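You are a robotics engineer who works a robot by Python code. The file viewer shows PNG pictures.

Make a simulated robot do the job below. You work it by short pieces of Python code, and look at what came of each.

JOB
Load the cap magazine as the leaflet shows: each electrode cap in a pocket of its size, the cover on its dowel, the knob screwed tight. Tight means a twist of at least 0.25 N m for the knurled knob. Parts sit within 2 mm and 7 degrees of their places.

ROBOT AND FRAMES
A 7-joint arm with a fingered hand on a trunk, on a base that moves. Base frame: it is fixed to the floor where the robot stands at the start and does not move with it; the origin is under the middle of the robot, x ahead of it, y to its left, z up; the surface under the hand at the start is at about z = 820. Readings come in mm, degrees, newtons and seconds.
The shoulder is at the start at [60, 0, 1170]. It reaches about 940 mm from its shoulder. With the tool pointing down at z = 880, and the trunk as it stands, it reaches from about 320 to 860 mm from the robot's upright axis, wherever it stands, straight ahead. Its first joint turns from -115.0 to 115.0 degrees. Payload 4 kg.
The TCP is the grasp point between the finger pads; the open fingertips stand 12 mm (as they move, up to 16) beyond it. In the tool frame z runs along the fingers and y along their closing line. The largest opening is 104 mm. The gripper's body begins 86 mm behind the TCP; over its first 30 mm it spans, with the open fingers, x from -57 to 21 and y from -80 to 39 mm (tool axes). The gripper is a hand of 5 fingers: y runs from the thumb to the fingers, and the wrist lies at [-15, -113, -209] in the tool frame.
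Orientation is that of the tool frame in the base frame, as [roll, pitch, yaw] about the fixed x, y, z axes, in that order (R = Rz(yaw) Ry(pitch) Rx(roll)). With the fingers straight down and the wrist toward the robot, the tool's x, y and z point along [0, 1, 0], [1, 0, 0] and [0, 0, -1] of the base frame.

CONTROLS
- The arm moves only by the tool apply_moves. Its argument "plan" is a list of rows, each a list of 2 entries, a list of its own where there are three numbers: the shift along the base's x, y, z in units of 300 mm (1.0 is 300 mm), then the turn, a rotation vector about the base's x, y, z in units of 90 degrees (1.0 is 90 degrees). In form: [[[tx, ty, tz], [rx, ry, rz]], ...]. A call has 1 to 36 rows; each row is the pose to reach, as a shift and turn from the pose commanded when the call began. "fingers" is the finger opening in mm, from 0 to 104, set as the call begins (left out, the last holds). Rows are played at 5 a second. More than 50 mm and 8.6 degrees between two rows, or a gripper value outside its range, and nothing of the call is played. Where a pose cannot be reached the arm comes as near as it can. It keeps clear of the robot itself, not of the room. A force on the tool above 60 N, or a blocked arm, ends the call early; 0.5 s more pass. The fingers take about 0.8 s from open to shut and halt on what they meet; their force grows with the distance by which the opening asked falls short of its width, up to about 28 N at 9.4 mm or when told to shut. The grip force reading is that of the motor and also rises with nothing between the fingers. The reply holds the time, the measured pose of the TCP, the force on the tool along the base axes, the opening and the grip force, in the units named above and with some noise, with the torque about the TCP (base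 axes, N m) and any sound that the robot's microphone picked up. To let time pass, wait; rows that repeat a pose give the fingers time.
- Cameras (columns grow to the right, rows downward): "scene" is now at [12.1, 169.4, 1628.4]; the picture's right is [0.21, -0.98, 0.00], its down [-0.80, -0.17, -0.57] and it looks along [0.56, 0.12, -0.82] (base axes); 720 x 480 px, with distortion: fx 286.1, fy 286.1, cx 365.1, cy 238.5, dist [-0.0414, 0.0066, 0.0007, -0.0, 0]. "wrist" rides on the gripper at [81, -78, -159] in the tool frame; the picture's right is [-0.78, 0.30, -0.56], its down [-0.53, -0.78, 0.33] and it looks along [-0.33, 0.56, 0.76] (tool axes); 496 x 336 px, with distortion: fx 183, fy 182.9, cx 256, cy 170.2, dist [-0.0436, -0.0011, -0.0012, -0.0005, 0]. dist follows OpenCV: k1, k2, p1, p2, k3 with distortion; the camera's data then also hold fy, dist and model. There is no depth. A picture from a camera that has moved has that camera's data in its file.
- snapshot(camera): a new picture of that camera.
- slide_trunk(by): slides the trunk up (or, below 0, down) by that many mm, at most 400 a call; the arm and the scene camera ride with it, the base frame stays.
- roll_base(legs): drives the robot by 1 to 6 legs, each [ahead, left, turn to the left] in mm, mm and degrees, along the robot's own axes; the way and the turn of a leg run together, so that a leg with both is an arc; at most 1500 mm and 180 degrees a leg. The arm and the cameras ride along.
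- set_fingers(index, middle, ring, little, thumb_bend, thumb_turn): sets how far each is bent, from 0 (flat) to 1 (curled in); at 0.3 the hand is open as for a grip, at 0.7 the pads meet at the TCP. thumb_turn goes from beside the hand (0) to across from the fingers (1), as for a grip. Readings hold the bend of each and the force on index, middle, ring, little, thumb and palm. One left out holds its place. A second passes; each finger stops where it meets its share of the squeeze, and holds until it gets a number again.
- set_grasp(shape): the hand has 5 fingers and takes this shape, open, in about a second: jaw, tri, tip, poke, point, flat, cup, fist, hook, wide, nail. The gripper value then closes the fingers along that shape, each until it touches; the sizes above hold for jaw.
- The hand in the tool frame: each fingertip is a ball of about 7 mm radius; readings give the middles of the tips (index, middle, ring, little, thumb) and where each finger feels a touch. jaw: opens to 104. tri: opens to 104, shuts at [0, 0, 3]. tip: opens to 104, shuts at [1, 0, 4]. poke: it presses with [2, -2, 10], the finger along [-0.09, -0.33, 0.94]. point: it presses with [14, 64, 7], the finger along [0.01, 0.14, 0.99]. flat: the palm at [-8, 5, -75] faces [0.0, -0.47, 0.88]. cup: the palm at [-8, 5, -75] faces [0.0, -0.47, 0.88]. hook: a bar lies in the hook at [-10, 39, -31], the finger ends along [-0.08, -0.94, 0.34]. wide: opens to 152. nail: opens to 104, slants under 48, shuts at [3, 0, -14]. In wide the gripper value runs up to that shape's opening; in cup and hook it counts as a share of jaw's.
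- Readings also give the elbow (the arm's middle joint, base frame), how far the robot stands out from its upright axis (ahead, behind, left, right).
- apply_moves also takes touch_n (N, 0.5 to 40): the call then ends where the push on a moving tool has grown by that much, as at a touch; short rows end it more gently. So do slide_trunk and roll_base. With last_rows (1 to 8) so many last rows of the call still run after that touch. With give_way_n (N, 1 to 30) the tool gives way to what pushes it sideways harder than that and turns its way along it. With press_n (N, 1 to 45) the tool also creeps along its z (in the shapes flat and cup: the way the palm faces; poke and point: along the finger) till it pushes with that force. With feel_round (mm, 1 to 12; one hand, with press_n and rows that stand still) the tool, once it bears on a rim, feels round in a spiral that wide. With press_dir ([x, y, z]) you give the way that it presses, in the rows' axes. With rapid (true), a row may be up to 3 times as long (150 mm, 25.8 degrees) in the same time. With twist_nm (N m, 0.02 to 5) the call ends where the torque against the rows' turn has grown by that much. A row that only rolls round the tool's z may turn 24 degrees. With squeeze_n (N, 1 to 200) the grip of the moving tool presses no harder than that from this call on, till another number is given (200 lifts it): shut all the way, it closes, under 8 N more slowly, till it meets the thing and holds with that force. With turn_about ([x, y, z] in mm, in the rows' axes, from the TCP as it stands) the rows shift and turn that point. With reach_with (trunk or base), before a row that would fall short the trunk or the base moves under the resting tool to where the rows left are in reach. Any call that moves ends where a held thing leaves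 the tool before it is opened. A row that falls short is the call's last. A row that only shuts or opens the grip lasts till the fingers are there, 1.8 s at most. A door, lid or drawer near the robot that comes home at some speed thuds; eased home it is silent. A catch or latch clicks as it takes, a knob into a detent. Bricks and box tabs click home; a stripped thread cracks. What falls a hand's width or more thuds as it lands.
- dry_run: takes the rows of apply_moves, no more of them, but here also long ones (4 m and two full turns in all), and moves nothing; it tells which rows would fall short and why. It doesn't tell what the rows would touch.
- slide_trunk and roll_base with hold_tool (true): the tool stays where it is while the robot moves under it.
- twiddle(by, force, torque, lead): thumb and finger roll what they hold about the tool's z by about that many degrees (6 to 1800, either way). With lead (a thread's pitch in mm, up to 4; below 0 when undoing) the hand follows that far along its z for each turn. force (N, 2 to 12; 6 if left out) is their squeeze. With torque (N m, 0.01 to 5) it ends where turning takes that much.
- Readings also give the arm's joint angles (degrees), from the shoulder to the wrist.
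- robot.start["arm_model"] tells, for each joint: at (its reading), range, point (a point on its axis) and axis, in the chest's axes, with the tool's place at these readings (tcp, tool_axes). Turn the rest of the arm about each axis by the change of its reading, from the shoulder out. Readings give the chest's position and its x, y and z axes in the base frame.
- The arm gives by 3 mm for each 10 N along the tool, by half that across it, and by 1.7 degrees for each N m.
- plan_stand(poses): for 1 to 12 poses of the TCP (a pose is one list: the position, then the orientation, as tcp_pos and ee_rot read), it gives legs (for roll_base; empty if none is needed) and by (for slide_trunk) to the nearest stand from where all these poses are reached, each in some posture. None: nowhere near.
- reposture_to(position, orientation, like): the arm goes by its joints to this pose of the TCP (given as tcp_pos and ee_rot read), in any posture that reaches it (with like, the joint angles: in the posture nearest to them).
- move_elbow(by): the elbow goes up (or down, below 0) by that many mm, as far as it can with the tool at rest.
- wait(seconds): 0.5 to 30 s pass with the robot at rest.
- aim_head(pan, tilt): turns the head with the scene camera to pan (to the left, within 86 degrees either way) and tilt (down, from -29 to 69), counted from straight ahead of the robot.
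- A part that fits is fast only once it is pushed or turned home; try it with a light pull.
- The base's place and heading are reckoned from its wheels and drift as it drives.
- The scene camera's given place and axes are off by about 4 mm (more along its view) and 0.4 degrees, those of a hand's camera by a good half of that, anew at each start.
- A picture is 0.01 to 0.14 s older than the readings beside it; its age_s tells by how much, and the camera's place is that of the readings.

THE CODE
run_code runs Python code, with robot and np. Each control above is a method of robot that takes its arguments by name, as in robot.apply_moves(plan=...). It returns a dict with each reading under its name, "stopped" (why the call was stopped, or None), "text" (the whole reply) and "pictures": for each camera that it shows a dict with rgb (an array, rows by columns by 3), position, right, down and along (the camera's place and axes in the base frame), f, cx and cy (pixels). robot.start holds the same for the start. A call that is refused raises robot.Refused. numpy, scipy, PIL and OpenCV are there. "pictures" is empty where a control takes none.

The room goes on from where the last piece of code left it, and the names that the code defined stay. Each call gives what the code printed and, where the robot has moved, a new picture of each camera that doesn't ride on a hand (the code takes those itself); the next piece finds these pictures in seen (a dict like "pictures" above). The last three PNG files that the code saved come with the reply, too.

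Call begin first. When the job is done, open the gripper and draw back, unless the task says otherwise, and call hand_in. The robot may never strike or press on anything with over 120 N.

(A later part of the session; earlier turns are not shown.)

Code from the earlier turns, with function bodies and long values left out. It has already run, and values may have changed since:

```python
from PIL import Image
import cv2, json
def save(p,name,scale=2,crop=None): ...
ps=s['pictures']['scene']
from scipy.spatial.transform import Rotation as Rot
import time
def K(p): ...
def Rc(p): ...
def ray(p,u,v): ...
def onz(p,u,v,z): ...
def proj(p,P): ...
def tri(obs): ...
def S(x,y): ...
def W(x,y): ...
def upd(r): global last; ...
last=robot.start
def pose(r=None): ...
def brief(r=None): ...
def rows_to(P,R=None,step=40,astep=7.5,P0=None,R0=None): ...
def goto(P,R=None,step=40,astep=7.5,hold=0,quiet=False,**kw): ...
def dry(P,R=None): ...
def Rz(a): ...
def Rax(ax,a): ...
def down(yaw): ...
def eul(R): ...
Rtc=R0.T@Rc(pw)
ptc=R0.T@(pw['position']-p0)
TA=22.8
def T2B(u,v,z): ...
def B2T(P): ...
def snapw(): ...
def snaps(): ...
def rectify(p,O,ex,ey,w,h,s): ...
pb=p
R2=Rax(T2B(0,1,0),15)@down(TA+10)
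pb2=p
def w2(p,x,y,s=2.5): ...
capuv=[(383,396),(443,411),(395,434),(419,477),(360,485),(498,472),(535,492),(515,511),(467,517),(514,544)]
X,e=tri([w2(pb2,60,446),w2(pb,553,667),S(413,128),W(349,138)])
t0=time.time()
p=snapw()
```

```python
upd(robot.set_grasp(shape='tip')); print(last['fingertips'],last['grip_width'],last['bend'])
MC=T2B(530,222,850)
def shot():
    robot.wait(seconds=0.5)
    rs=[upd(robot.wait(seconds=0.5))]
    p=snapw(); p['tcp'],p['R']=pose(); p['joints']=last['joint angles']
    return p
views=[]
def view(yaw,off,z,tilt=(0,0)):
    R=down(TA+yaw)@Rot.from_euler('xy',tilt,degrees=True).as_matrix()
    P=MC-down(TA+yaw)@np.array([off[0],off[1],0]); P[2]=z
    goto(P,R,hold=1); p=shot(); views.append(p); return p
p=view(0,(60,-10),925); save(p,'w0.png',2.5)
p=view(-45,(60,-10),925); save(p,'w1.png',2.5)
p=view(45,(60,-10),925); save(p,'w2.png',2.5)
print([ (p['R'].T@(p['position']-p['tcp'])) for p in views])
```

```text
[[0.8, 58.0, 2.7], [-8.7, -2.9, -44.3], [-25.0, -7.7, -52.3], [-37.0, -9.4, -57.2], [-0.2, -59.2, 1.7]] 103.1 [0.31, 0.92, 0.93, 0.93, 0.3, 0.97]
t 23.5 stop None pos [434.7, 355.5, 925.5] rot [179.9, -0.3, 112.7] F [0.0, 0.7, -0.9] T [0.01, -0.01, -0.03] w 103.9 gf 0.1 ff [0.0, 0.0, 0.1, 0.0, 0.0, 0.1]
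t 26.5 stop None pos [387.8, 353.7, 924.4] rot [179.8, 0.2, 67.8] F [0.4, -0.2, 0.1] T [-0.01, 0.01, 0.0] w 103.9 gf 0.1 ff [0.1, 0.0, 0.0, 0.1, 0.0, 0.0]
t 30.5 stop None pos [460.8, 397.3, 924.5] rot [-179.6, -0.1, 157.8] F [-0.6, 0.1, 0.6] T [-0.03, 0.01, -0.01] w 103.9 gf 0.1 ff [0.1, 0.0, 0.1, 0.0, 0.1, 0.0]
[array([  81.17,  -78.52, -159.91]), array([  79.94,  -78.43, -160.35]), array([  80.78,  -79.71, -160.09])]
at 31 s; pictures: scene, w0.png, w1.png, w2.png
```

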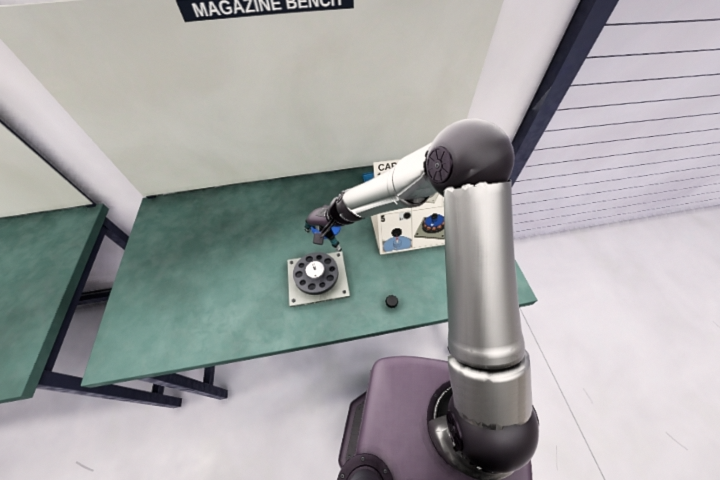

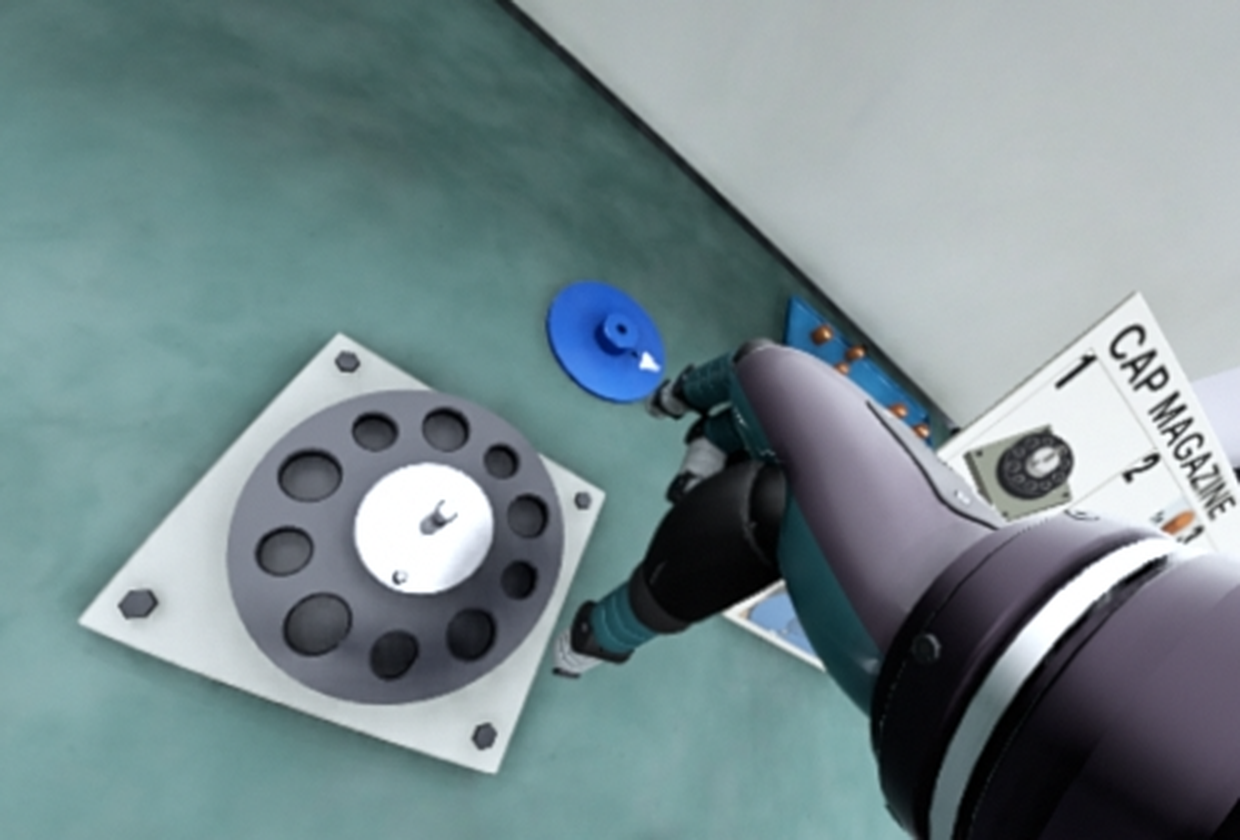

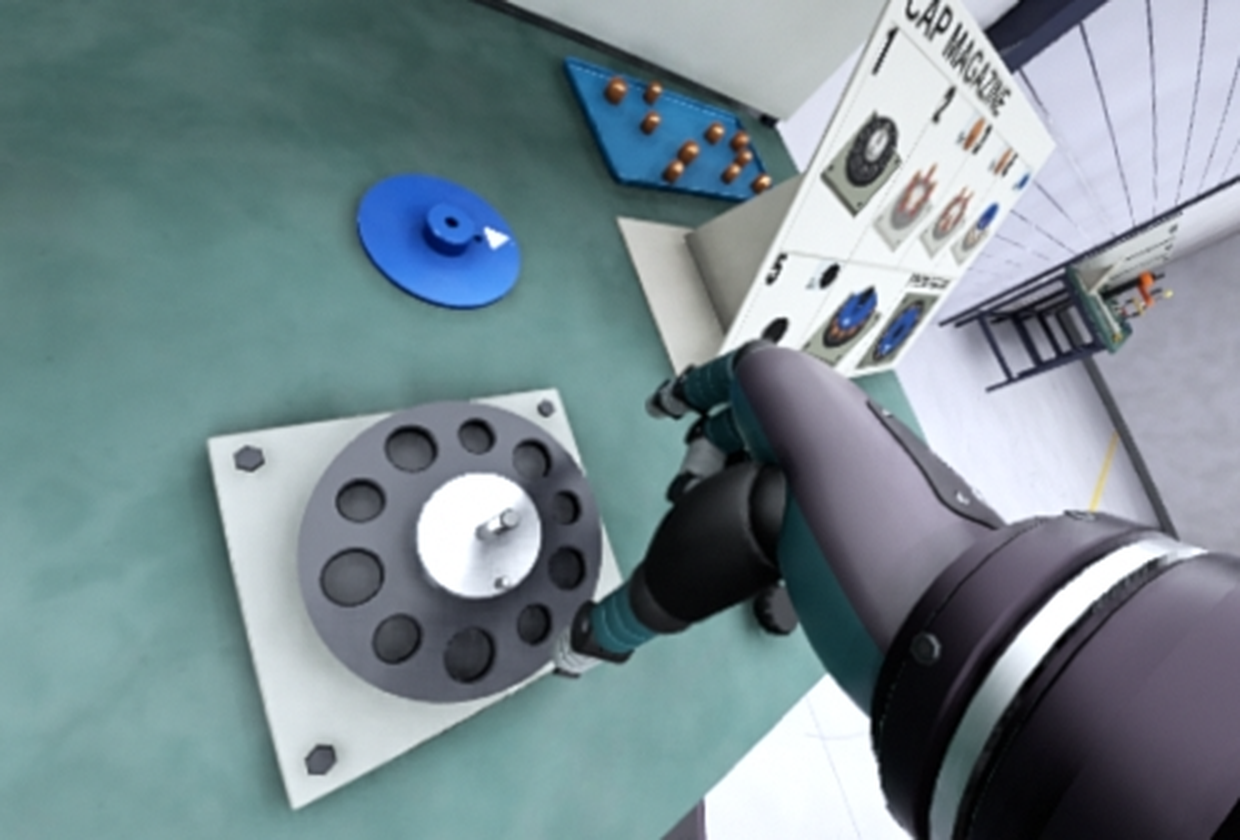

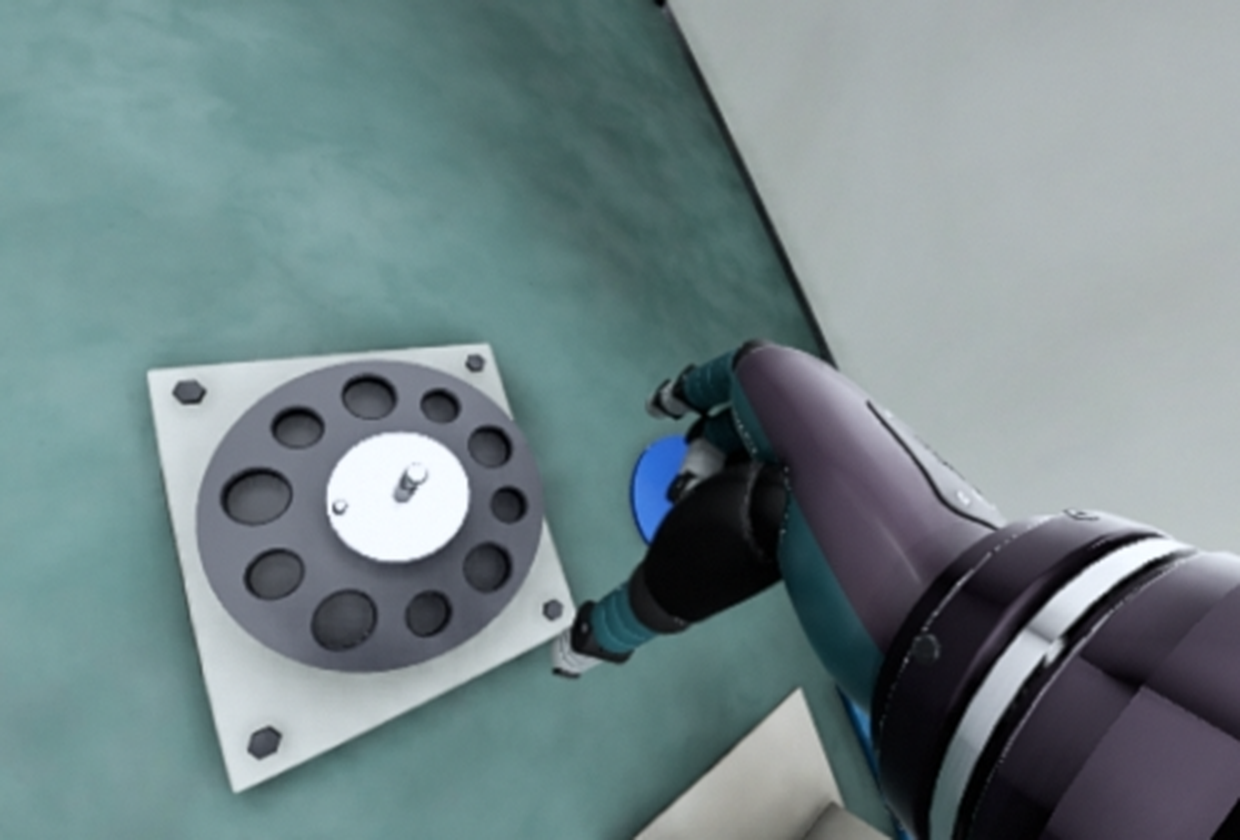

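```python
for i in range(6):
    upd(robot.wait(seconds=0.5)); p=snapw(); print(p['position'],np.round(p['along'],4).tolist(),last['tcp_pos'],last['ee_rot'],last['joint angles'],last['chest position'])
a,b,c=views
for n,o in dict(stud=[(447,509),(508,517),(417,472)],studbase=[(426,528),(484,534),(401,496)],dowel=[(401,576),(503,581),(341,506)],hub=[(424,527),(479,535),(398,496)],pkFL=[(317,624),(469,654),(256,496)],pkBL=[(374,431),(360,499),(440,405)],cFL=[(80,622),(295,807),(149,372)],bolt=[(138,604),(320,759),(189,392)]).items():
    X,e=tri([w2(p,*uv) for p,uv in zip(views,o)]);print(n,B2T(X),e)
```

```text
[ 357.3  354.9 1085.6] [0.5138, 0.3831, -0.7675] [460.9, 397.2, 924.5] [-179.5, -0.3, 157.8] [-23.0, 48.2, 19.7, 95.6, -140.8, -9.2, 107.4] [1.7, 2.3, 1169.8]
[ 357.3  354.9 1085.6] [0.5138, 0.3831, -0.7676] [460.9, 397.2, 924.5] [-179.5, -0.3, 157.8] [-23.0, 48.2, 19.7, 95.6, -140.8, -9.2, 107.4] [1.7, 2.3, 1169.8]
[ 357.3  354.9 1085.6] [0.5138, 0.3831, -0.7676] [460.9, 397.2, 924.5] [-179.5, -0.3, 157.8] [-23.0, 48.2, 19.7, 95.6, -140.8, -9.2, 107.4] [1.7, 2.3, 1169.8]
[ 357.3  354.9 1085.6] [0.5138, 0.3831, -0.7676] [460.9, 397.2, 924.5] [-179.5, -0.3, 157.8] [-23.0, 48.2, 19.7, 95.6, -140.8, -9.2, 107.4] [1.7, 2.3, 1169.8]
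[ 357.3  354.9 1085.6] [0.5138, 0.3831, -0.7676] [460.9, 397.2, 924.5] [-179.5, -0.3, 157.8] [-23.0, 48.2, 19.7, 95.6, -140.8, -9.2, 107.4] [1.7, 2.3, 1169.8]
[ 357.3  354.9 1085.6] [0.5138, 0.3831, -0.7676] [460.9, 397.2, 924.5] [-179.5, -0.3, 157.8] [-23.0, 48.2, 19.7, 95.6, -140.8, -9.2, 107.4] [1.7, 2.3, 1169.8]
stud [505.75 224.62 914.18] [array([-0.3,  0.6]), array([0.1, 2.1]), array([ 3.1, -0.4])]
studbase [504.51 224.08 878.77] [array([0.5, 0.8]), array([-0.3,  1.7]), array([ 2.3, -0.7])]
dowel [482.86 224.07 886.22] [array([-0.3,  0.7]), array([0.1, 1.9]), array([ 3.1, -0.4])]
hub [504.77 224.95 875.02] [array([-0. ,  1.2]), array([-0.1,  1.8]), array([ 3. , -0.8])]
pkFL [457.7  239.77 863.18] [array([-0.1,  0.9]), array([0.1, 2.1]), array([ 3.5, -0.5])]
pkBL [534.13 264.95 866.09] [array([-0.1,  0.5]), array([-0.1,  2.2]), array([ 2.3, -0.3])]
cFL [426.52 311.58 830.09] [array([-0.2,  0.8]), array([-0.1,  2. ]), array([2.8, 0.1])]
bolt [439.42 299.55 831.61] [array([-0.3,  0.8]), array([-0.1,  2. ]), array([2.9, 0. ])]
at 35 s; pictures: scene
```

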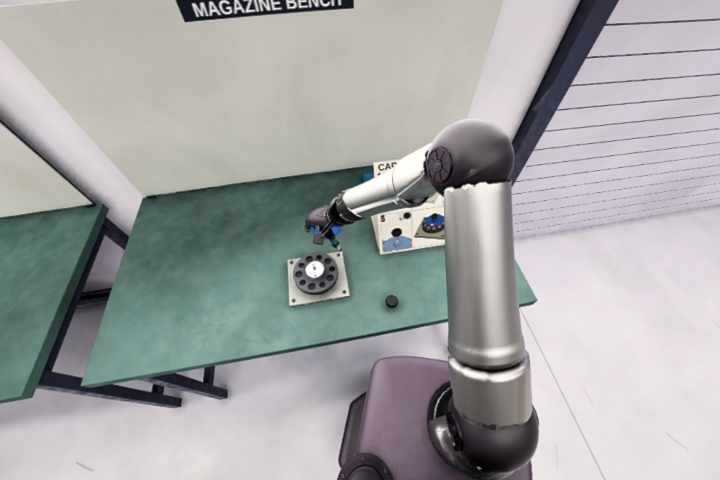

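```python
MC=T2B(505,224,865)
def shot():
    upd(robot.wait(seconds=0.6))
    p=snapw(); p['tcp'],p['R']=pose(); p['joints']=last['joint angles']
    return p
def view(yaw,off,z,tilt=(0,0)):
    R=down(TA+yaw)@Rot.from_euler('xy',tilt,degrees=True).as_matrix()
    P=MC-down(TA+yaw)@np.array([off[0],off[1],0]); P[2]=z
    goto(P,R,hold=1,quiet=True); p=shot(); views.append(p); print(last['stopped'],p['joints'],p['R'].T@(p['position']-p['tcp'])); return p
goto(pose()[0]+[0,0,35],quiet=True)
view(25,(70,20),960)
view(0,(70,30),960)
view(0,(110,-60),950)
view(0,(60,0),1040)
view(0,(60,-30),960,(18,0))
view(0,(70,0),960,(0,18))
view(0,(70,0),960,(-15,-12))
view(-25,(70,0),950)
view(-60,(70,0),950)
view(-80,(80,-20),960)
view(-30,(120,40),1000)
view(0,(70,0),945)
ims=[p['rgb'] for p in views[3:]]
Image.fromarray(np.vstack([np.hstack(ims[i:i+3]) for i in range(0,12,3)])).save('all.png')
```

```text
None [-21.1, 34.6, 22.3, 114.4, -128.7, 6.4, 114.9] [  80.35  -79.98 -160.52]
None [-36.8, 30.4, 16.0, 121.3, -104.3, 23.6, 123.5] [  80.85  -79.05 -159.4 ]
None [-31.2, 38.0, 10.8, 107.6, -96.8, 15.5, 106.7] [  80.89  -77.93 -159.44]
None [-31.8, 22.3, 21.1, 113.6, -67.3, 25.6, 84.3] [  79.21  -79.11 -160.82]
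None [-22.5, 42.7, 29.9, 96.2, -48.1, 35.8, 57.0] [  80.95  -78.4  -158.12]
None [-61.4, 34.9, -26.0, 120.1, -47.1, -20.1, 79.0] [  80.82  -77.94 -158.4 ]
None [-89.0, 43.0, -36.7, 120.4, 54.3, -20.3, -18.4] [  79.42  -78.31 -161.46]
None [-78.2, 36.6, -24.3, 114.7, 123.5, -22.5, -65.5] [  81.07  -79.55 -158.02]
None [-79.7, 41.5, -17.6, 102.1, 148.4, -51.3, -54.6] [  80.65  -76.03 -158.73]
None [-70.7, 41.8, -6.0, 96.7, 150.8, -66.0, -39.3] [  81.26  -77.42 -157.92]
None [-69.2, 20.6, -7.9, 125.0, 118.9, -36.7, -59.5] [  81.01  -77.14 -158.64]
None [-57.7, 35.1, -10.9, 115.8, 68.0, -10.6, -42.6] [  79.71  -80.95 -160.43]
at 63 s; pictures: scene, all.png
```

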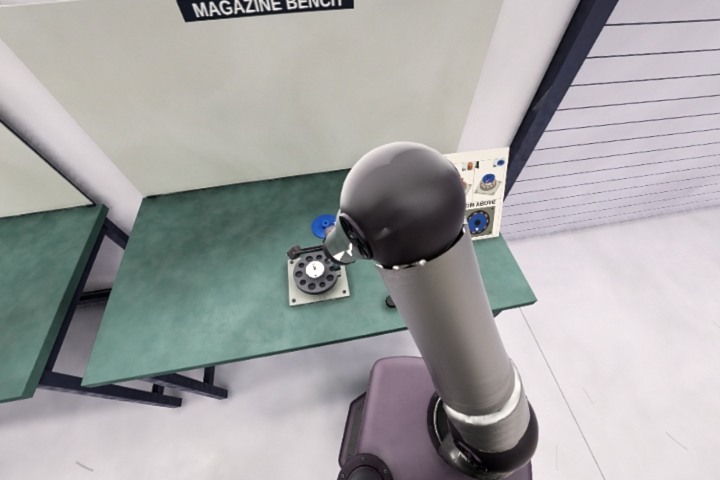

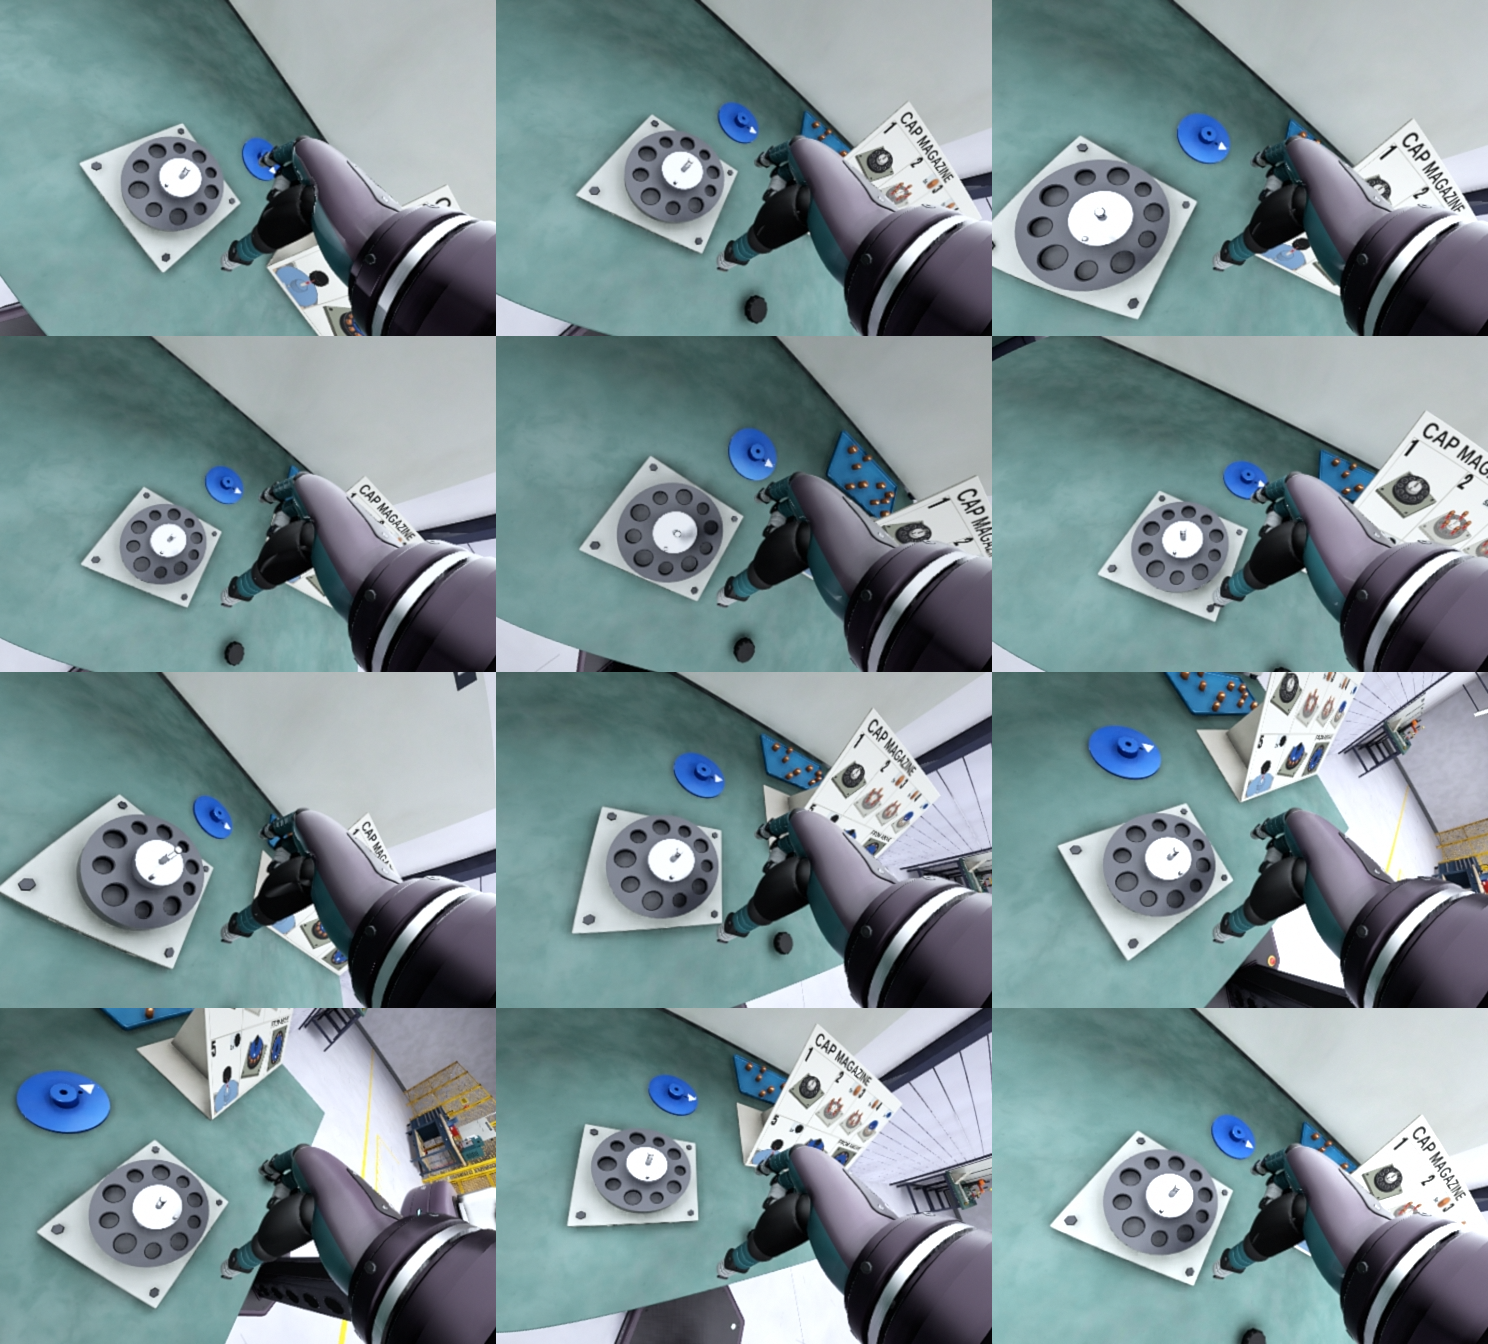

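```python
def top(p,C,half,s,z=None):
    C=np.array(C,float).copy()
    if z is not None:C[2]=z
    ex=T2B(0,-1,0);ey=T2B(-1,0,0)
    return rectify(p,C-half*ex-half*ey,ex,ey,2*half,2*half,s)
Image.fromarray(np.vstack([np.hstack([top(views[i],MC,90,3.5,864) for i in r]) for r in((0,5),(9,14))])).save('all.png')
```

```text
at 63 s; pictures: all.png
```

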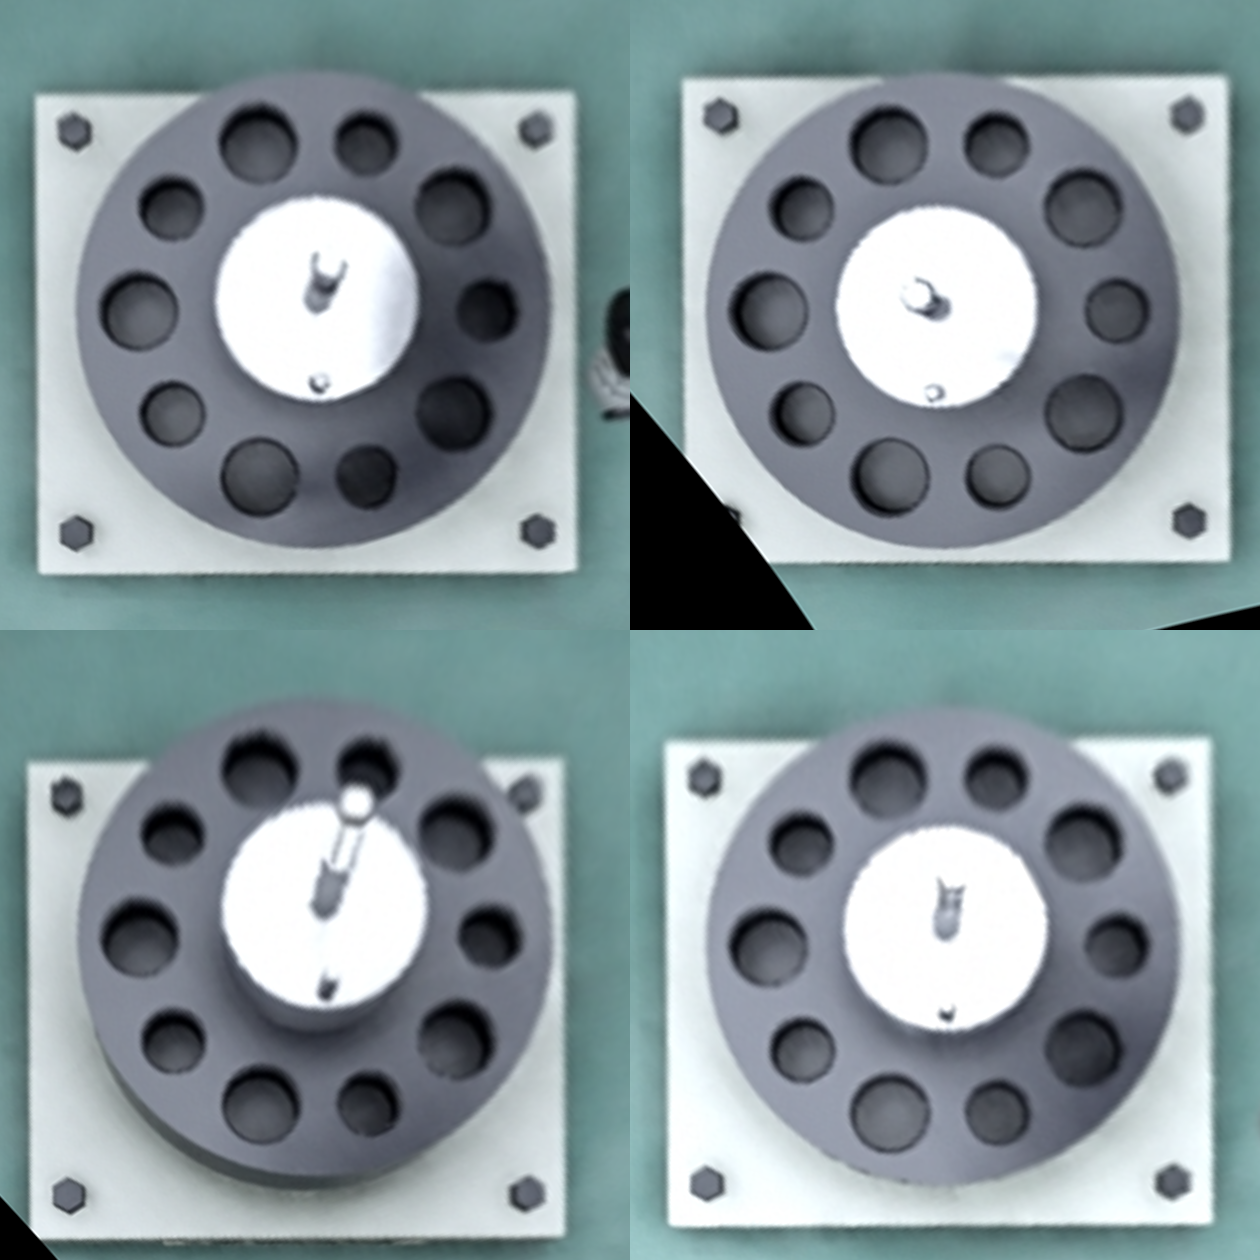

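```python
from scipy.optimize import least_squares
from scipy.ndimage import map_coordinates, gaussian_filter
def pj(p,c):
    x=c[...,0]/c[...,2];y=c[...,1]/c[...,2];k1,k2,p1,p2,k3=p['dist'];r2=x*x+y*y
    f=1+k1*r2+k2*r2*r2+k3*r2**3
    return np.stack([p['f']*(x*f+2*p1*x*y+p2*(r2+2*x*x))+p['cx'],p['fy']*(y*f+p1*(r2+2*y*y)+2*p2*x*y)+p['cy']],-1)
def unp(p,uv):
    n=cv2.undistortPointsIter(np.array(uv,float).reshape(-1,1,2),K(p),np.array(p['dist'],float),None,None,(3,30,1e-9))[:,0]
    return np.c_[n,np.ones(len(n))]
PA=np.radians(90+36*np.arange(10))  # even: big
mp=dict(rb=11.,rs=9.,rh=27.,zh=12.,zp=-34.,a=78.,b=88.,ro=68.)
def curves(mp,skip=()):
    out=[]
    for k in range(10):
        if k in skip: continue
        out.append(('c',50*np.cos(PA[k]),50*np.sin(PA[k]),0.,'rb' if k%2==0 else 'rs',+1,24))
    return out
def sample(mp,skip=(),hub=True):
    P=[];N=[];ID=[];SG=[]
    for k in range(10):
        if k in skip: continue
        t=np.linspace(0,2*np.pi,24,endpoint=False);n=np.c_[np.cos(t),np.sin(t),0*t]
        P.append(np.array([50*np.cos(PA[k]),50*np.sin(PA[k]),0])+n*mp['rb' if k%2==0 else 'rs']);N.append(n);ID+=[k]*24;SG+=[1]*24
    if hub:
        t=np.linspace(0,2*np.pi,48,endpoint=False);n=np.c_[np.cos(t),np.sin(t),0*t]
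        P.append(np.array([0,0,mp['zh']])+n*mp['rh']);N.append(n);ID+=[10]*48;SG+=[-1]*48
    s=np.linspace(-.95,.95,30)
    for j,(nx,ny) in enumerate([(1,0),(0,1),(-1,0),(0,-1)]):
        P.append(np.c_[nx*mp['a']+abs(ny)*s*mp['a'],ny*mp['b']+abs(nx)*s*mp['b'],mp['zp']+0*s]);N.append(np.tile([nx,ny,0],(30,1)));ID+=[11+j]*30;SG+=[-1]*30
    return np.vstack(P),np.vstack(N),np.array(ID),np.array(SG)
def edges(p,R,t,mp,rng=3,skip=(),hub=True):
    # R,t: camera pose in the magazine frame
    g=p['rgb'].astype(float)[...,0]*.6+p['rgb'].astype(float)[...,2]*.4
    P,N,ID,SG=sample(mp,skip,hub)
    uv=pj(p,(P-t)@R);T=np.cross(N,[0,0,1]);tv=pj(p,(P+T*.1-t)@R)-uv;nv=pj(p,(P+N*.1-t)@R)-uv
    n=np.c_[tv[:,1],-tv[:,0]];n/=np.linalg.norm(n,axis=1)[:,None];n*=np.sign((n*nv).sum(1))[:,None]
    s=np.arange(-rng-.5,rng+.51,.1);q=uv[:,None]+s[None,:,None]*n[:,None]
    pr=map_coordinates(g,[q[...,1],q[...,0]],order=3,mode='nearest')
    d=(pr[:,10:]-pr[:,:-10])*SG[:,None];i=d.argmax(1);m=d.max(1);e=uv+s[5:-5][i][:,None]*n
    ok=(i>0)&(i<d.shape[1]-1)&(m>np.where(ID<10,8,15))&(e[:,0]>3)&(e[:,0]<p['rgb'].shape[1]-4)&(e[:,1]>3)&(e[:,1]<p['rgb'].shape[0]-4)
    # plate hidden by the body
    X=t+(P-t)*((0-t[2])/(P[:,2]-t[2]))[:,None]
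    ok&=~((ID>10)&(np.hypot(X[:,0],X[:,1])<73))
    return unp(p,e[ok]),ID[ok],e[ok]
def resid(R,t,mp,D,ID):
    z=np.where(ID<10,0,np.where(ID==10,mp['zh'],mp['zp']))
    d=D@R.T;X=t+d*((z-t[2])/d[:,2])[:,None]
    k=np.minimum(ID,9)
    r=np.hypot(X[:,0]-50*np.cos(PA[k]),X[:,1]-50*np.sin(PA[k]))-np.where(k%2==0,mp['rb'],mp['rs'])
    r=np.where(ID==10,np.hypot(X[:,0],X[:,1])-mp['rh'],r)
    for j,(v) in enumerate([X[:,0]-mp['a'],X[:,1]-mp['b'],-X[:,0]-mp['a'],-X[:,1]-mp['b']]): r=np.where(ID==11+j,v,r)
    return r
RM=Rz(TA);tM=T2B(505.5,224.5,864)
def rv2(x): return Rot.from_rotvec(x).as_matrix()
poses=[(RM.T@Rc(p),RM.T@(p['position']-tM)) for p in views]
keys=['rb','rs','rh','zh','zp','a','b']
for rng in(4,3,2,1.5):
    E=[edges(p,R,t,mp,rng) for p,(R,t) in zip(views,poses)]
    def f(x):
        m=dict(mp);m.update(zip(keys,x[:7]))
        return np.concatenate([resid(rv2(x[7+6*i:10+6*i]/200)@R,t+x[10+6*i:13+6*i],m,E[i][0],E[i][1]) for i,(R,t) in enumerate(poses)])
    s=least_squares(f,np.r_[[mp[k] for k in keys],np.zeros(6*len(views))],loss='soft_l1',f_scale=.3,max_nfev=25)
    x=s.x;mp.update(zip(keys,x[:7]));poses=[(rv2(x[7+6*i:10+6*i]/200)@R,t+x[10+6*i:13+6*i]) for i,(R,t) in enumerate(poses)]
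    print(rng,{k:round(v,2) for k,v in mp.items()},np.median(abs(s.fun)),len(s.fun))
def he(src):
    def f(x):
        RM_=rv2(x[0:3]/200)@RM;tM_=tM+x[3:6];sc=1+x[12]/100;out=[]
        for p,(R,t) in zip(views,poses):
            if src=='cam': Rb=Rc(p)@rv2(x[6:9]/200);tb=p['position']+Rc(p)@x[9:12]
            else: Rb=p['R']@Rtc@rv2(x[6:9]/200);tb=p['tcp']+p['R']@(ptc+Rtc@x[9:12])
            # where the magazine centre is predicted by this view
            Rm=Rb@R.T;tm=tb-Rm@t*sc
            out.append(np.r_[tm-tM_,Rot.from_matrix(Rm@RM_.T).as_rotvec()*100])
        return np.concatenate(out)
    s=least_squares(f,np.zeros(13));print(src,s.x);print(s.fun.reshape(-1,6));print(s.fun.reshape(-1,6).std(0));return s.x
xc=he('cam');xt=he('tcp')
```

```text
4 {'rb': np.float64(11.36), 'rs': np.float64(9.33), 'rh': np.float64(27.07), 'zh': np.float64(15.48), 'zp': np.float64(-36.29), 'a': np.float64(79.94), 'b': np.float64(89.91), 'ro': 68.0} 0.15668576856931793 5687
3 {'rb': np.float64(11.35), 'rs': np.float64(9.32), 'rh': np.float64(27.07), 'zh': np.float64(15.46), 'zp': np.float64(-36.39), 'a': np.float64(79.93), 'b': np.float64(89.93), 'ro': 68.0} 0.15651490345943486 5773
2 {'rb': np.float64(11.34), 'rs': np.float64(9.31), 'rh': np.float64(27.07), 'zh': np.float64(15.45), 'zp': np.float64(-36.46), 'a': np.float64(79.94), 'b': np.float64(89.94), 'ro': 68.0} 0.1538907946592829 5769
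1.5 {'rb': np.float64(11.34), 'rs': np.float64(9.31), 'rh': np.float64(27.07), 'zh': np.float64(15.45), 'zp': np.float64(-36.48), 'a': np.float64(79.94), 'b': np.float64(89.94), 'ro': 68.0} 0.15430292335940443 5776
cam [-0.28 -0.05 -0.04 -0.14 -2.55  2.57 -1.17 -0.32  0.4   3.8   0.38 -1.5  -0.46]
[[ 0.74  0.06  0.56 -0.08  0.13 -0.  ]
 [-0.24  0.22  0.14 -0.09  0.26  0.03]
 [-0.32 -0.43  0.86 -0.02  0.16 -0.01]
 [ 0.08  0.14  0.66  0.2  -0.16  0.03]
 [-0.86 -0.03 -0.18  0.2  -0.33  0.09]
 [ 0.68  0.08  0.38  0.13  0.3  -0.06]
 [-0.29  0.03  0.87  0.02 -0.04 -0.09]
 [ 0.1  -0.05 -1.78 -0.14  0.43  0.13]
 [ 0.63 -0.2   0.25  0.28 -0.1   0.12]
 [ 0.58  0.09  0.98 -0.03 -0.1  -0.09]
 [-0.59  0.75 -0.88 -0.1  -0.37 -0.14]
 [-0.12 -0.77 -0.02 -0.24  0.02 -0.05]
 [ 0.11  0.67 -1.62 -0.11  0.03  0.03]
 [ 0.5   0.26 -0.66  0.04 -0.12 -0.08]
 [-1.01 -0.83  0.45 -0.04 -0.11  0.09]]
[0.54 0.42 0.84 0.14 0.22 0.08]
tcp [-0.42  0.07 -1.01 -0.11 -1.4   2.32 -1.84  0.02  0.92  2.8  -1.67 -2.09 -0.13]
[[ 0.74 -0.9   0.29 -0.14  0.07 -0.21]
 [ 0.45  0.11 -0.45 -0.24  0.19  0.03]
 [-0.96  0.11  0.36 -0.    0.22  0.08]
 [ 0.38  1.   -0.38  0.22 -0.16 -0.  ]
 [-0.43 -0.9  -0.26  0.12 -0.25 -0.17]
 [ 0.03 -0.35  0.48  0.1   0.22  0.11]
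 [ 0.23  0.68 -0.59 -0.14 -0.27  0.  ]
 [-0.37 -0.78 -0.49 -0.33  0.57 -0.08]
 [-0.38 -0.81  1.46  0.38  0.12  0.36]
 [ 0.12  0.47 -1.45  0.06  0.   -0.2 ]
 [ 0.47  0.49  0.54  0.12 -0.28  0.  ]
 [-0.97  0.3   0.81 -0.1  -0.15  0.02]
 [-0.16  0.28 -0.01 -0.08  0.09  0.16]
 [-0.24 -0.16  0.03  0.1  -0.13  0.04]
 [ 1.1   0.47 -0.33 -0.05 -0.25 -0.14]]
[0.56 0.6  0.67 0.18 0.24 0.14]
at 63 s; pictures: none, as the robot has not moved
```

```python
Rtc2=Rtc@rv2(xt[6:9]/200); ptc2=ptc+Rtc@xt[9:12]
dRc=rv2(xc[6:9]/200); dtc=xc[9:12]
def cal(p):
    q=dict(p)
    Ra=Rc(p)@dRc; ta=p['position']+Rc(p)@dtc
    Rb=p['R']@Rtc2; tb=p['tcp']+p['R']@ptc2
    R=Rot.from_matrix([Ra,Rb]).mean().as_matrix()
    q['position']=(ta+tb)/2;q['right'],q['down'],q['along']=R.T
    return q
def toolcam(p):
    q=dict(p);q['position']=ptc2;q['right'],q['down'],q['along']=Rtc2.T;return q
cv=[cal(p) for p in views]
def crop(p,P,h,s):
    u,v=proj(p,P)[0];x0=int(u-h);y0=int(v-h)
    return np.array(Image.fromarray(p['rgb']).crop((x0,y0,x0+2*h,y0+2*h)).resize((2*h*s,2*h*s),Image.BICUBIC)),(x0,y0)
KN=T2B(384,14,835);CV=T2B(704,172,835)
ims=[]
for i,P,h,s in[(4,KN,20,10),(10,KN,20,10),(7,KN,20,10),(12,CV,50,4),(11,CV,50,4),(1,CV,50,4)]:
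    im,o=crop(cv[i],P,h,s);ims.append(im);print(i,o,s)
Image.fromarray(np.vstack([np.hstack(ims[:3]),np.hstack(ims[3:])])).save('all.png')
goto(T2B(420,100,1100),down(TA))
for w in (40,30,20,16,0):
    upd(robot.apply_moves(plan=[[[0,0,0],[0,0,0]]]*3,fingers=w));print(w,last['grip_width'],last['fingertips'],last['bend'],last['gripper_force'])
    if w==20: p20=shot()
q=toolcam(p20)
im,o=crop(q,[0,0,-20],60,8);Image.fromarray(im).save('w.png');print(o,(proj(q,[[0,-17,3],[1,17,4],[0,0,0]])-o+.5)*8)
```

```text
4 (240, 285) 10
10 (267, 248) 10
7 (229, 291) 10
12 (14, 34) 4
11 (85, 23) 4
1 (130, 40) 4
t 65.5 stop None pos [350.2, 255.4, 1098.6] rot [179.9, 0.0, 112.9] F [-0.2, -0.4, 0.0] T [0.04, -0.06, 0.01] w 103.9 gf 0.1 ff [0.1, 0.0, 0.0, 0.0, 0.0, 0.0]
40 39.6 [[0.0, 26.8, 4.0], [-7.4, -4.7, -47.2], [-24.6, -6.8, -55.4], [-35.9, -8.4, -62.8], [-0.1, -27.9, 2.6]] [0.54, 0.93, 0.95, 0.96, 0.55, 1.0] 0.1
30 29.6 [[0.1, 22.1, 3.9], [-9.5, -3.1, -45.7], [-25.1, -7.2, -55.8], [-37.8, -8.2, -62.0], [-0.5, -23.6, 2.9]] [0.58, 0.93, 0.95, 0.96, 0.59, 1.0] 0.0
20 22.3 [[0.1, 15.8, 3.4], [-9.5, -3.1, -45.7], [-25.6, -7.5, -54.5], [-35.9, -7.6, -61.4], [-1.0, -18.1, 2.7]] [0.63, 0.93, 0.95, 0.96, 0.62, 1.0] 0.0
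16 17.0 [[0.7, 15.5, 4.3], [-8.5, -3.2, -47.1], [-25.6, -6.9, -56.0], [-35.0, -8.0, -62.5], [0.2, -14.8, 2.7]] [0.64, 0.93, 0.95, 0.96, 0.64, 1.0] 0.0
0 0.0 [[2.0, 2.3, 2.8], [-7.9, -3.3, -53.7], [-25.3, -7.5, -60.6], [-35.6, -6.8, -66.6], [-5.7, -2.3, 1.3]] [0.71, 0.97, 0.99, 1.0, 0.73, 1.0] 28.1
(201, 138) [[347.07 637.52]
 [416.93 414.14]
 [400.35 517.41]]
at 74 s; pictures: scene, all.png, w.png
```

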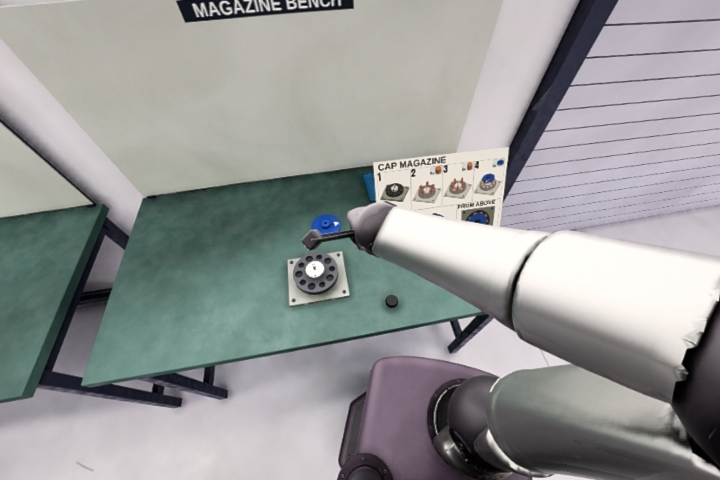

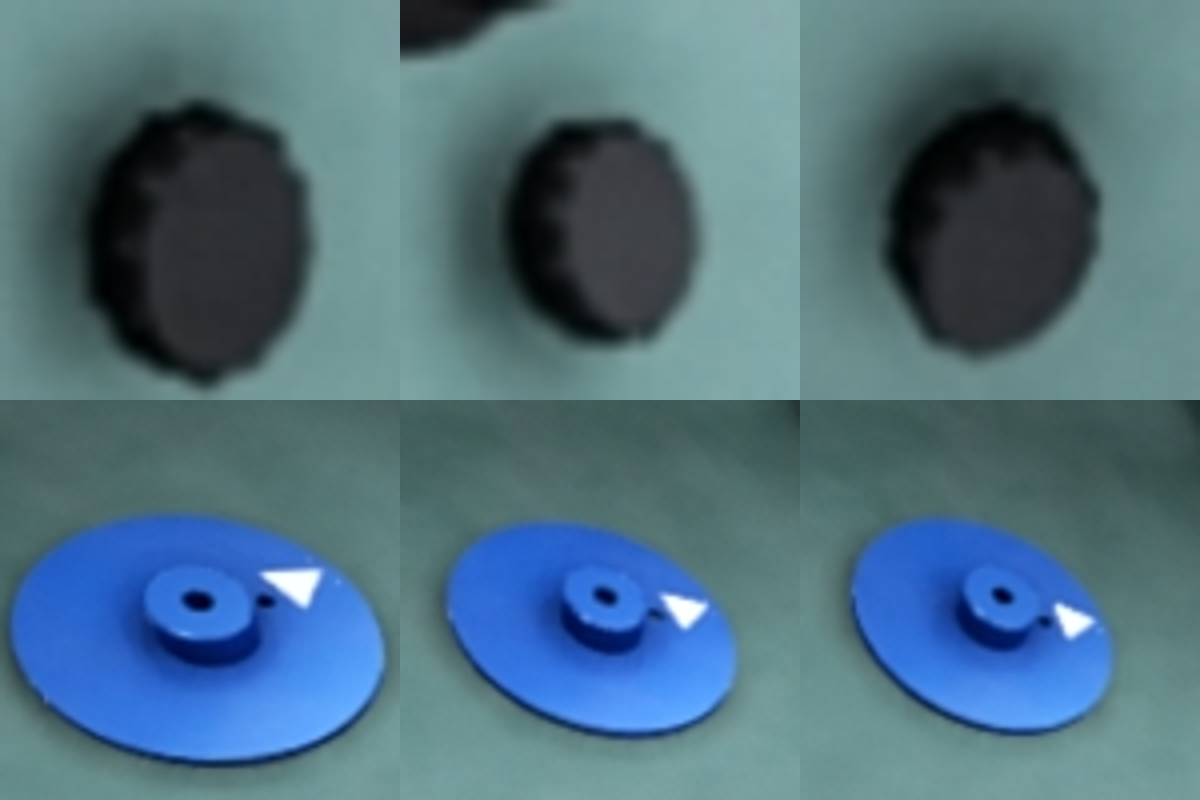

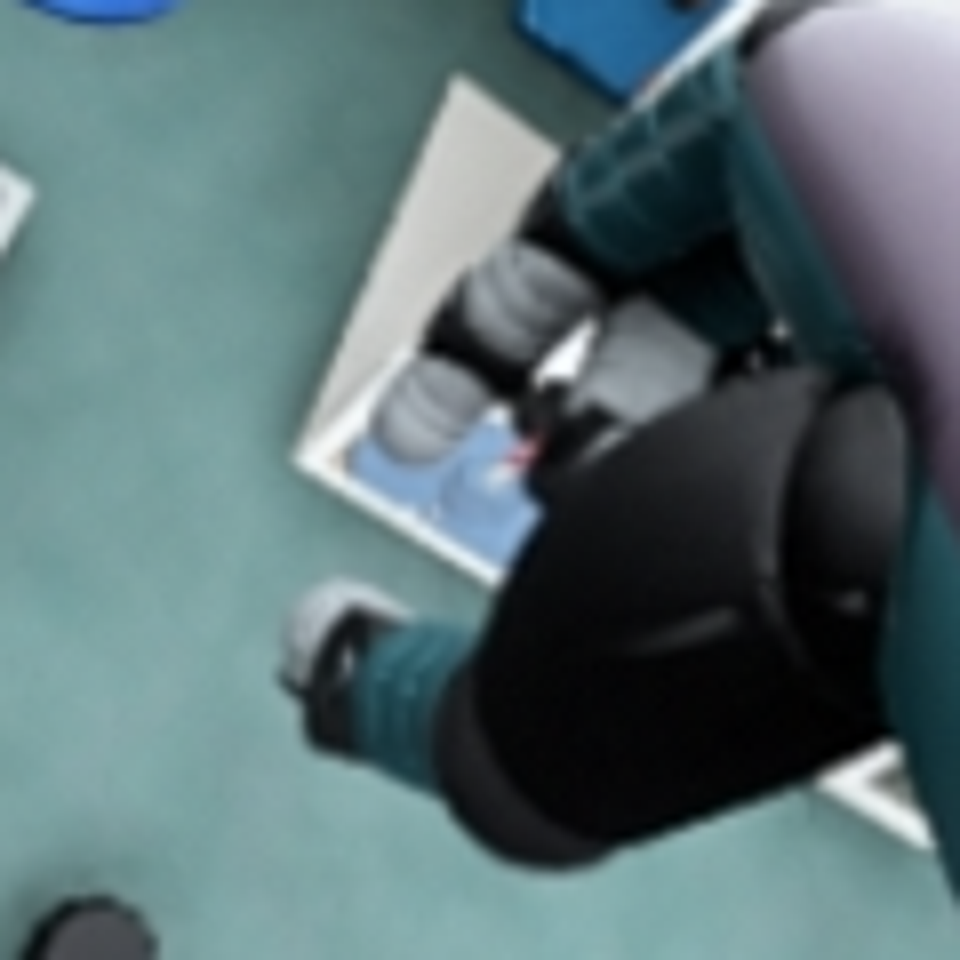

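```python
upd(robot.apply_moves(plan=[[[0,0,0],[0,0,0]]]*3,fingers=36))
q=toolcam(p20)
im=rectify(q,np.array([0,-70,-90.]),np.array([0,1.,0]),np.array([0,0,1.]),150,120,7)
for y in range(-60,80,10): cv2.line(im,((y+70)*7,0),((y+70)*7,840),(255,255,0) if y else (255,0,0),1)
for z in range(-80,30,10): cv2.line(im,(0,(z+90)*7),(1050,(z+90)*7),(255,255,0) if z else (255,0,0),1)
Image.fromarray(im).save('w.png')
def cp(i,o,s,x,y): return (cv[i],o[0]+(x+.5)/s-.5,o[1]+(y+.5)/s-.5)
A=lambda x,y:cp(12,(14,34),4,x,y-400);B=lambda x,y:cp(11,(85,23),4,x-400,y-400);C=lambda x,y:cp(1,(130,40),4,x-800,y-400)
for n,o in dict(hole=[A(197,601),B(604,596),C(1002,596)],dow=[A(265,601),B(656,614),C(1045,622)]).items(): X,e=tri(o);print(n,B2T(X),e)
X,e=tri([cp(4,(240,285),10,228,250),cp(10,(267,248),10,230,230),cp(7,(229,291),10,205,250)]);print('knobtop',B2T(X),e)
print(last['joint angles'])
```

```text
hole [698.95 175.86 844.6 ] [array([0.3, 0. ]), array([-0.2,  0. ]), array([ 0. , -0.1])]
dow [697.98 154.75 832.51] [array([0.4, 0. ]), array([-0.4,  0.1]), array([ 0.2, -0.2])]
knobtop [380.14  13.92 840.45] [array([-0.5, -0.4]), array([0.3, 0.4]), array([ 0.3, -0.1])]
[-44.7, -0.9, 1.0, 128.3, 142.0, -22.1, -125.7]
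at 75 s; pictures: scene, w.png
```

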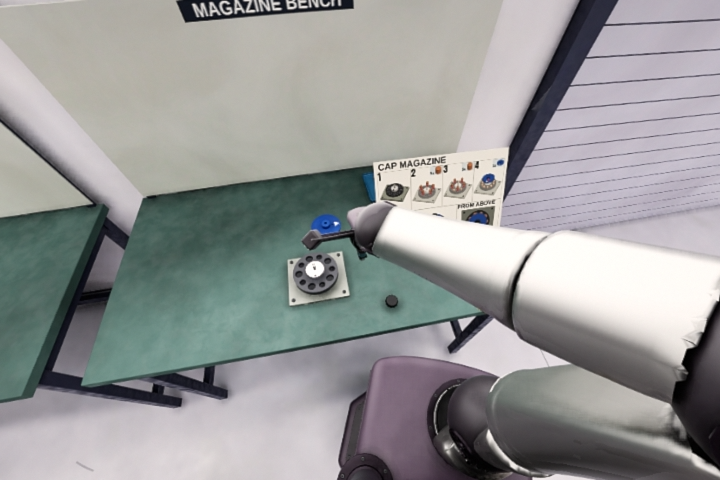

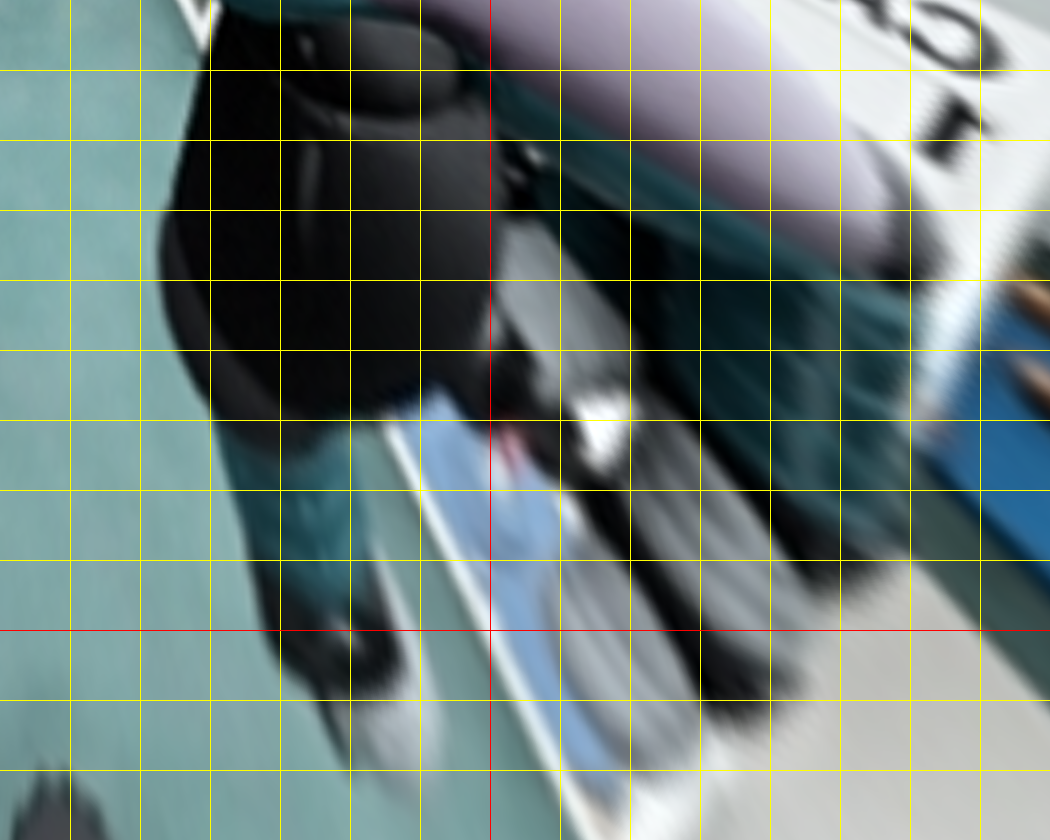

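```python
goto(T2B(440,100,1250),down(TA))
print(last['joint angles'])
z=np.array([0.1,1,-0.1]);z/=np.linalg.norm(z)
Pv=np.array([300,330,1380.]);d=np.array([12,169,1628.])-Pv
for z in ([0.2,1,-0.3],[0,0.7,-0.7],[0,0.4,-1]):
    z=np.array(z,float);z/=np.linalg.norm(z);x=d-z*(d@z);x/=np.linalg.norm(x);Rv=np.stack([x,np.cross(z,x),z],1)
    print(np.degrees(np.arcsin(d@z/np.linalg.norm(d))),Pv+Rv@[-15,-113,-209]);dry(Pv,Rv)
```

```text
t 76.8 stop None pos [364.9, 262.4, 1250.2] rot [-180.0, 0.2, 113.1] F [-0.1, 1.1, 0.1] T [0.01, -0.02, 0.0] w 37.3 gf 0.1 ff [0.0, 0.0, 0.0, 0.0, 0.0, 0.0]
[-46.9, -9.2, -2.0, 108.3, 161.8, -47.3, -149.9]
-41.89591942986617 [ 203.11  115.86 1342.17]
would fall short: row 3, 4, 5, 6, 7, 8, 9, 10, 11 (row 3: joint 2, 5 at its end (1 is at the shoulder); short by 10.0 mm and 5.0 degrees; another posture of the arm reaches the last pose; with reach_with the robot looks for a place from which the rows are in reach)
fingertips at the last pose, as now bent (base frame): [[316.0, 337.0, 1401.0], [295.0, 283.0, 1388.0], [305.0, 269.0, 1379.0], [311.0, 260.0, 1373.0], [285.0, 330.0, 1361.0]]
-44.48071815793741 [ 291.06  101.86 1447.43]
would fall short: row 3, 4, 5, 6, 7, 8, 9, 10 (row 3: joint 2, 5 at its end (1 is at the shoulder); short by 8.0 mm and 4.0 degrees; another posture of the arm reaches the last pose; with reach_with the robot looks for a place from which the rows are in reach)
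fingertips at the last pose, as now bent (base frame): [[306.0, 350.0, 1397.0], [307.0, 293.0, 1412.0], [323.0, 282.0, 1414.0], [334.0, 275.0, 1415.0], [295.0, 314.0, 1362.0]]
-44.646216574091746 [ 336.79  152.21 1533.98]
would fall short: row 4, 5, 6, 7, 8, 9, 10, 11 (row 4: joint 2, 5 at its end (1 is at the shoulder); short by 12.0 mm and 7.0 degrees; another posture of the arm reaches the last pose; with reach_with the robot looks for a place from which the rows are in reach)
fingertips at the last pose, as now bent (base frame): [[295.0, 355.0, 1388.0], [309.0, 311.0, 1425.0], [326.0, 308.0, 1434.0], [337.0, 306.0, 1439.0], [305.0, 308.0, 1370.0]]
at 77 s; pictures: scene
```

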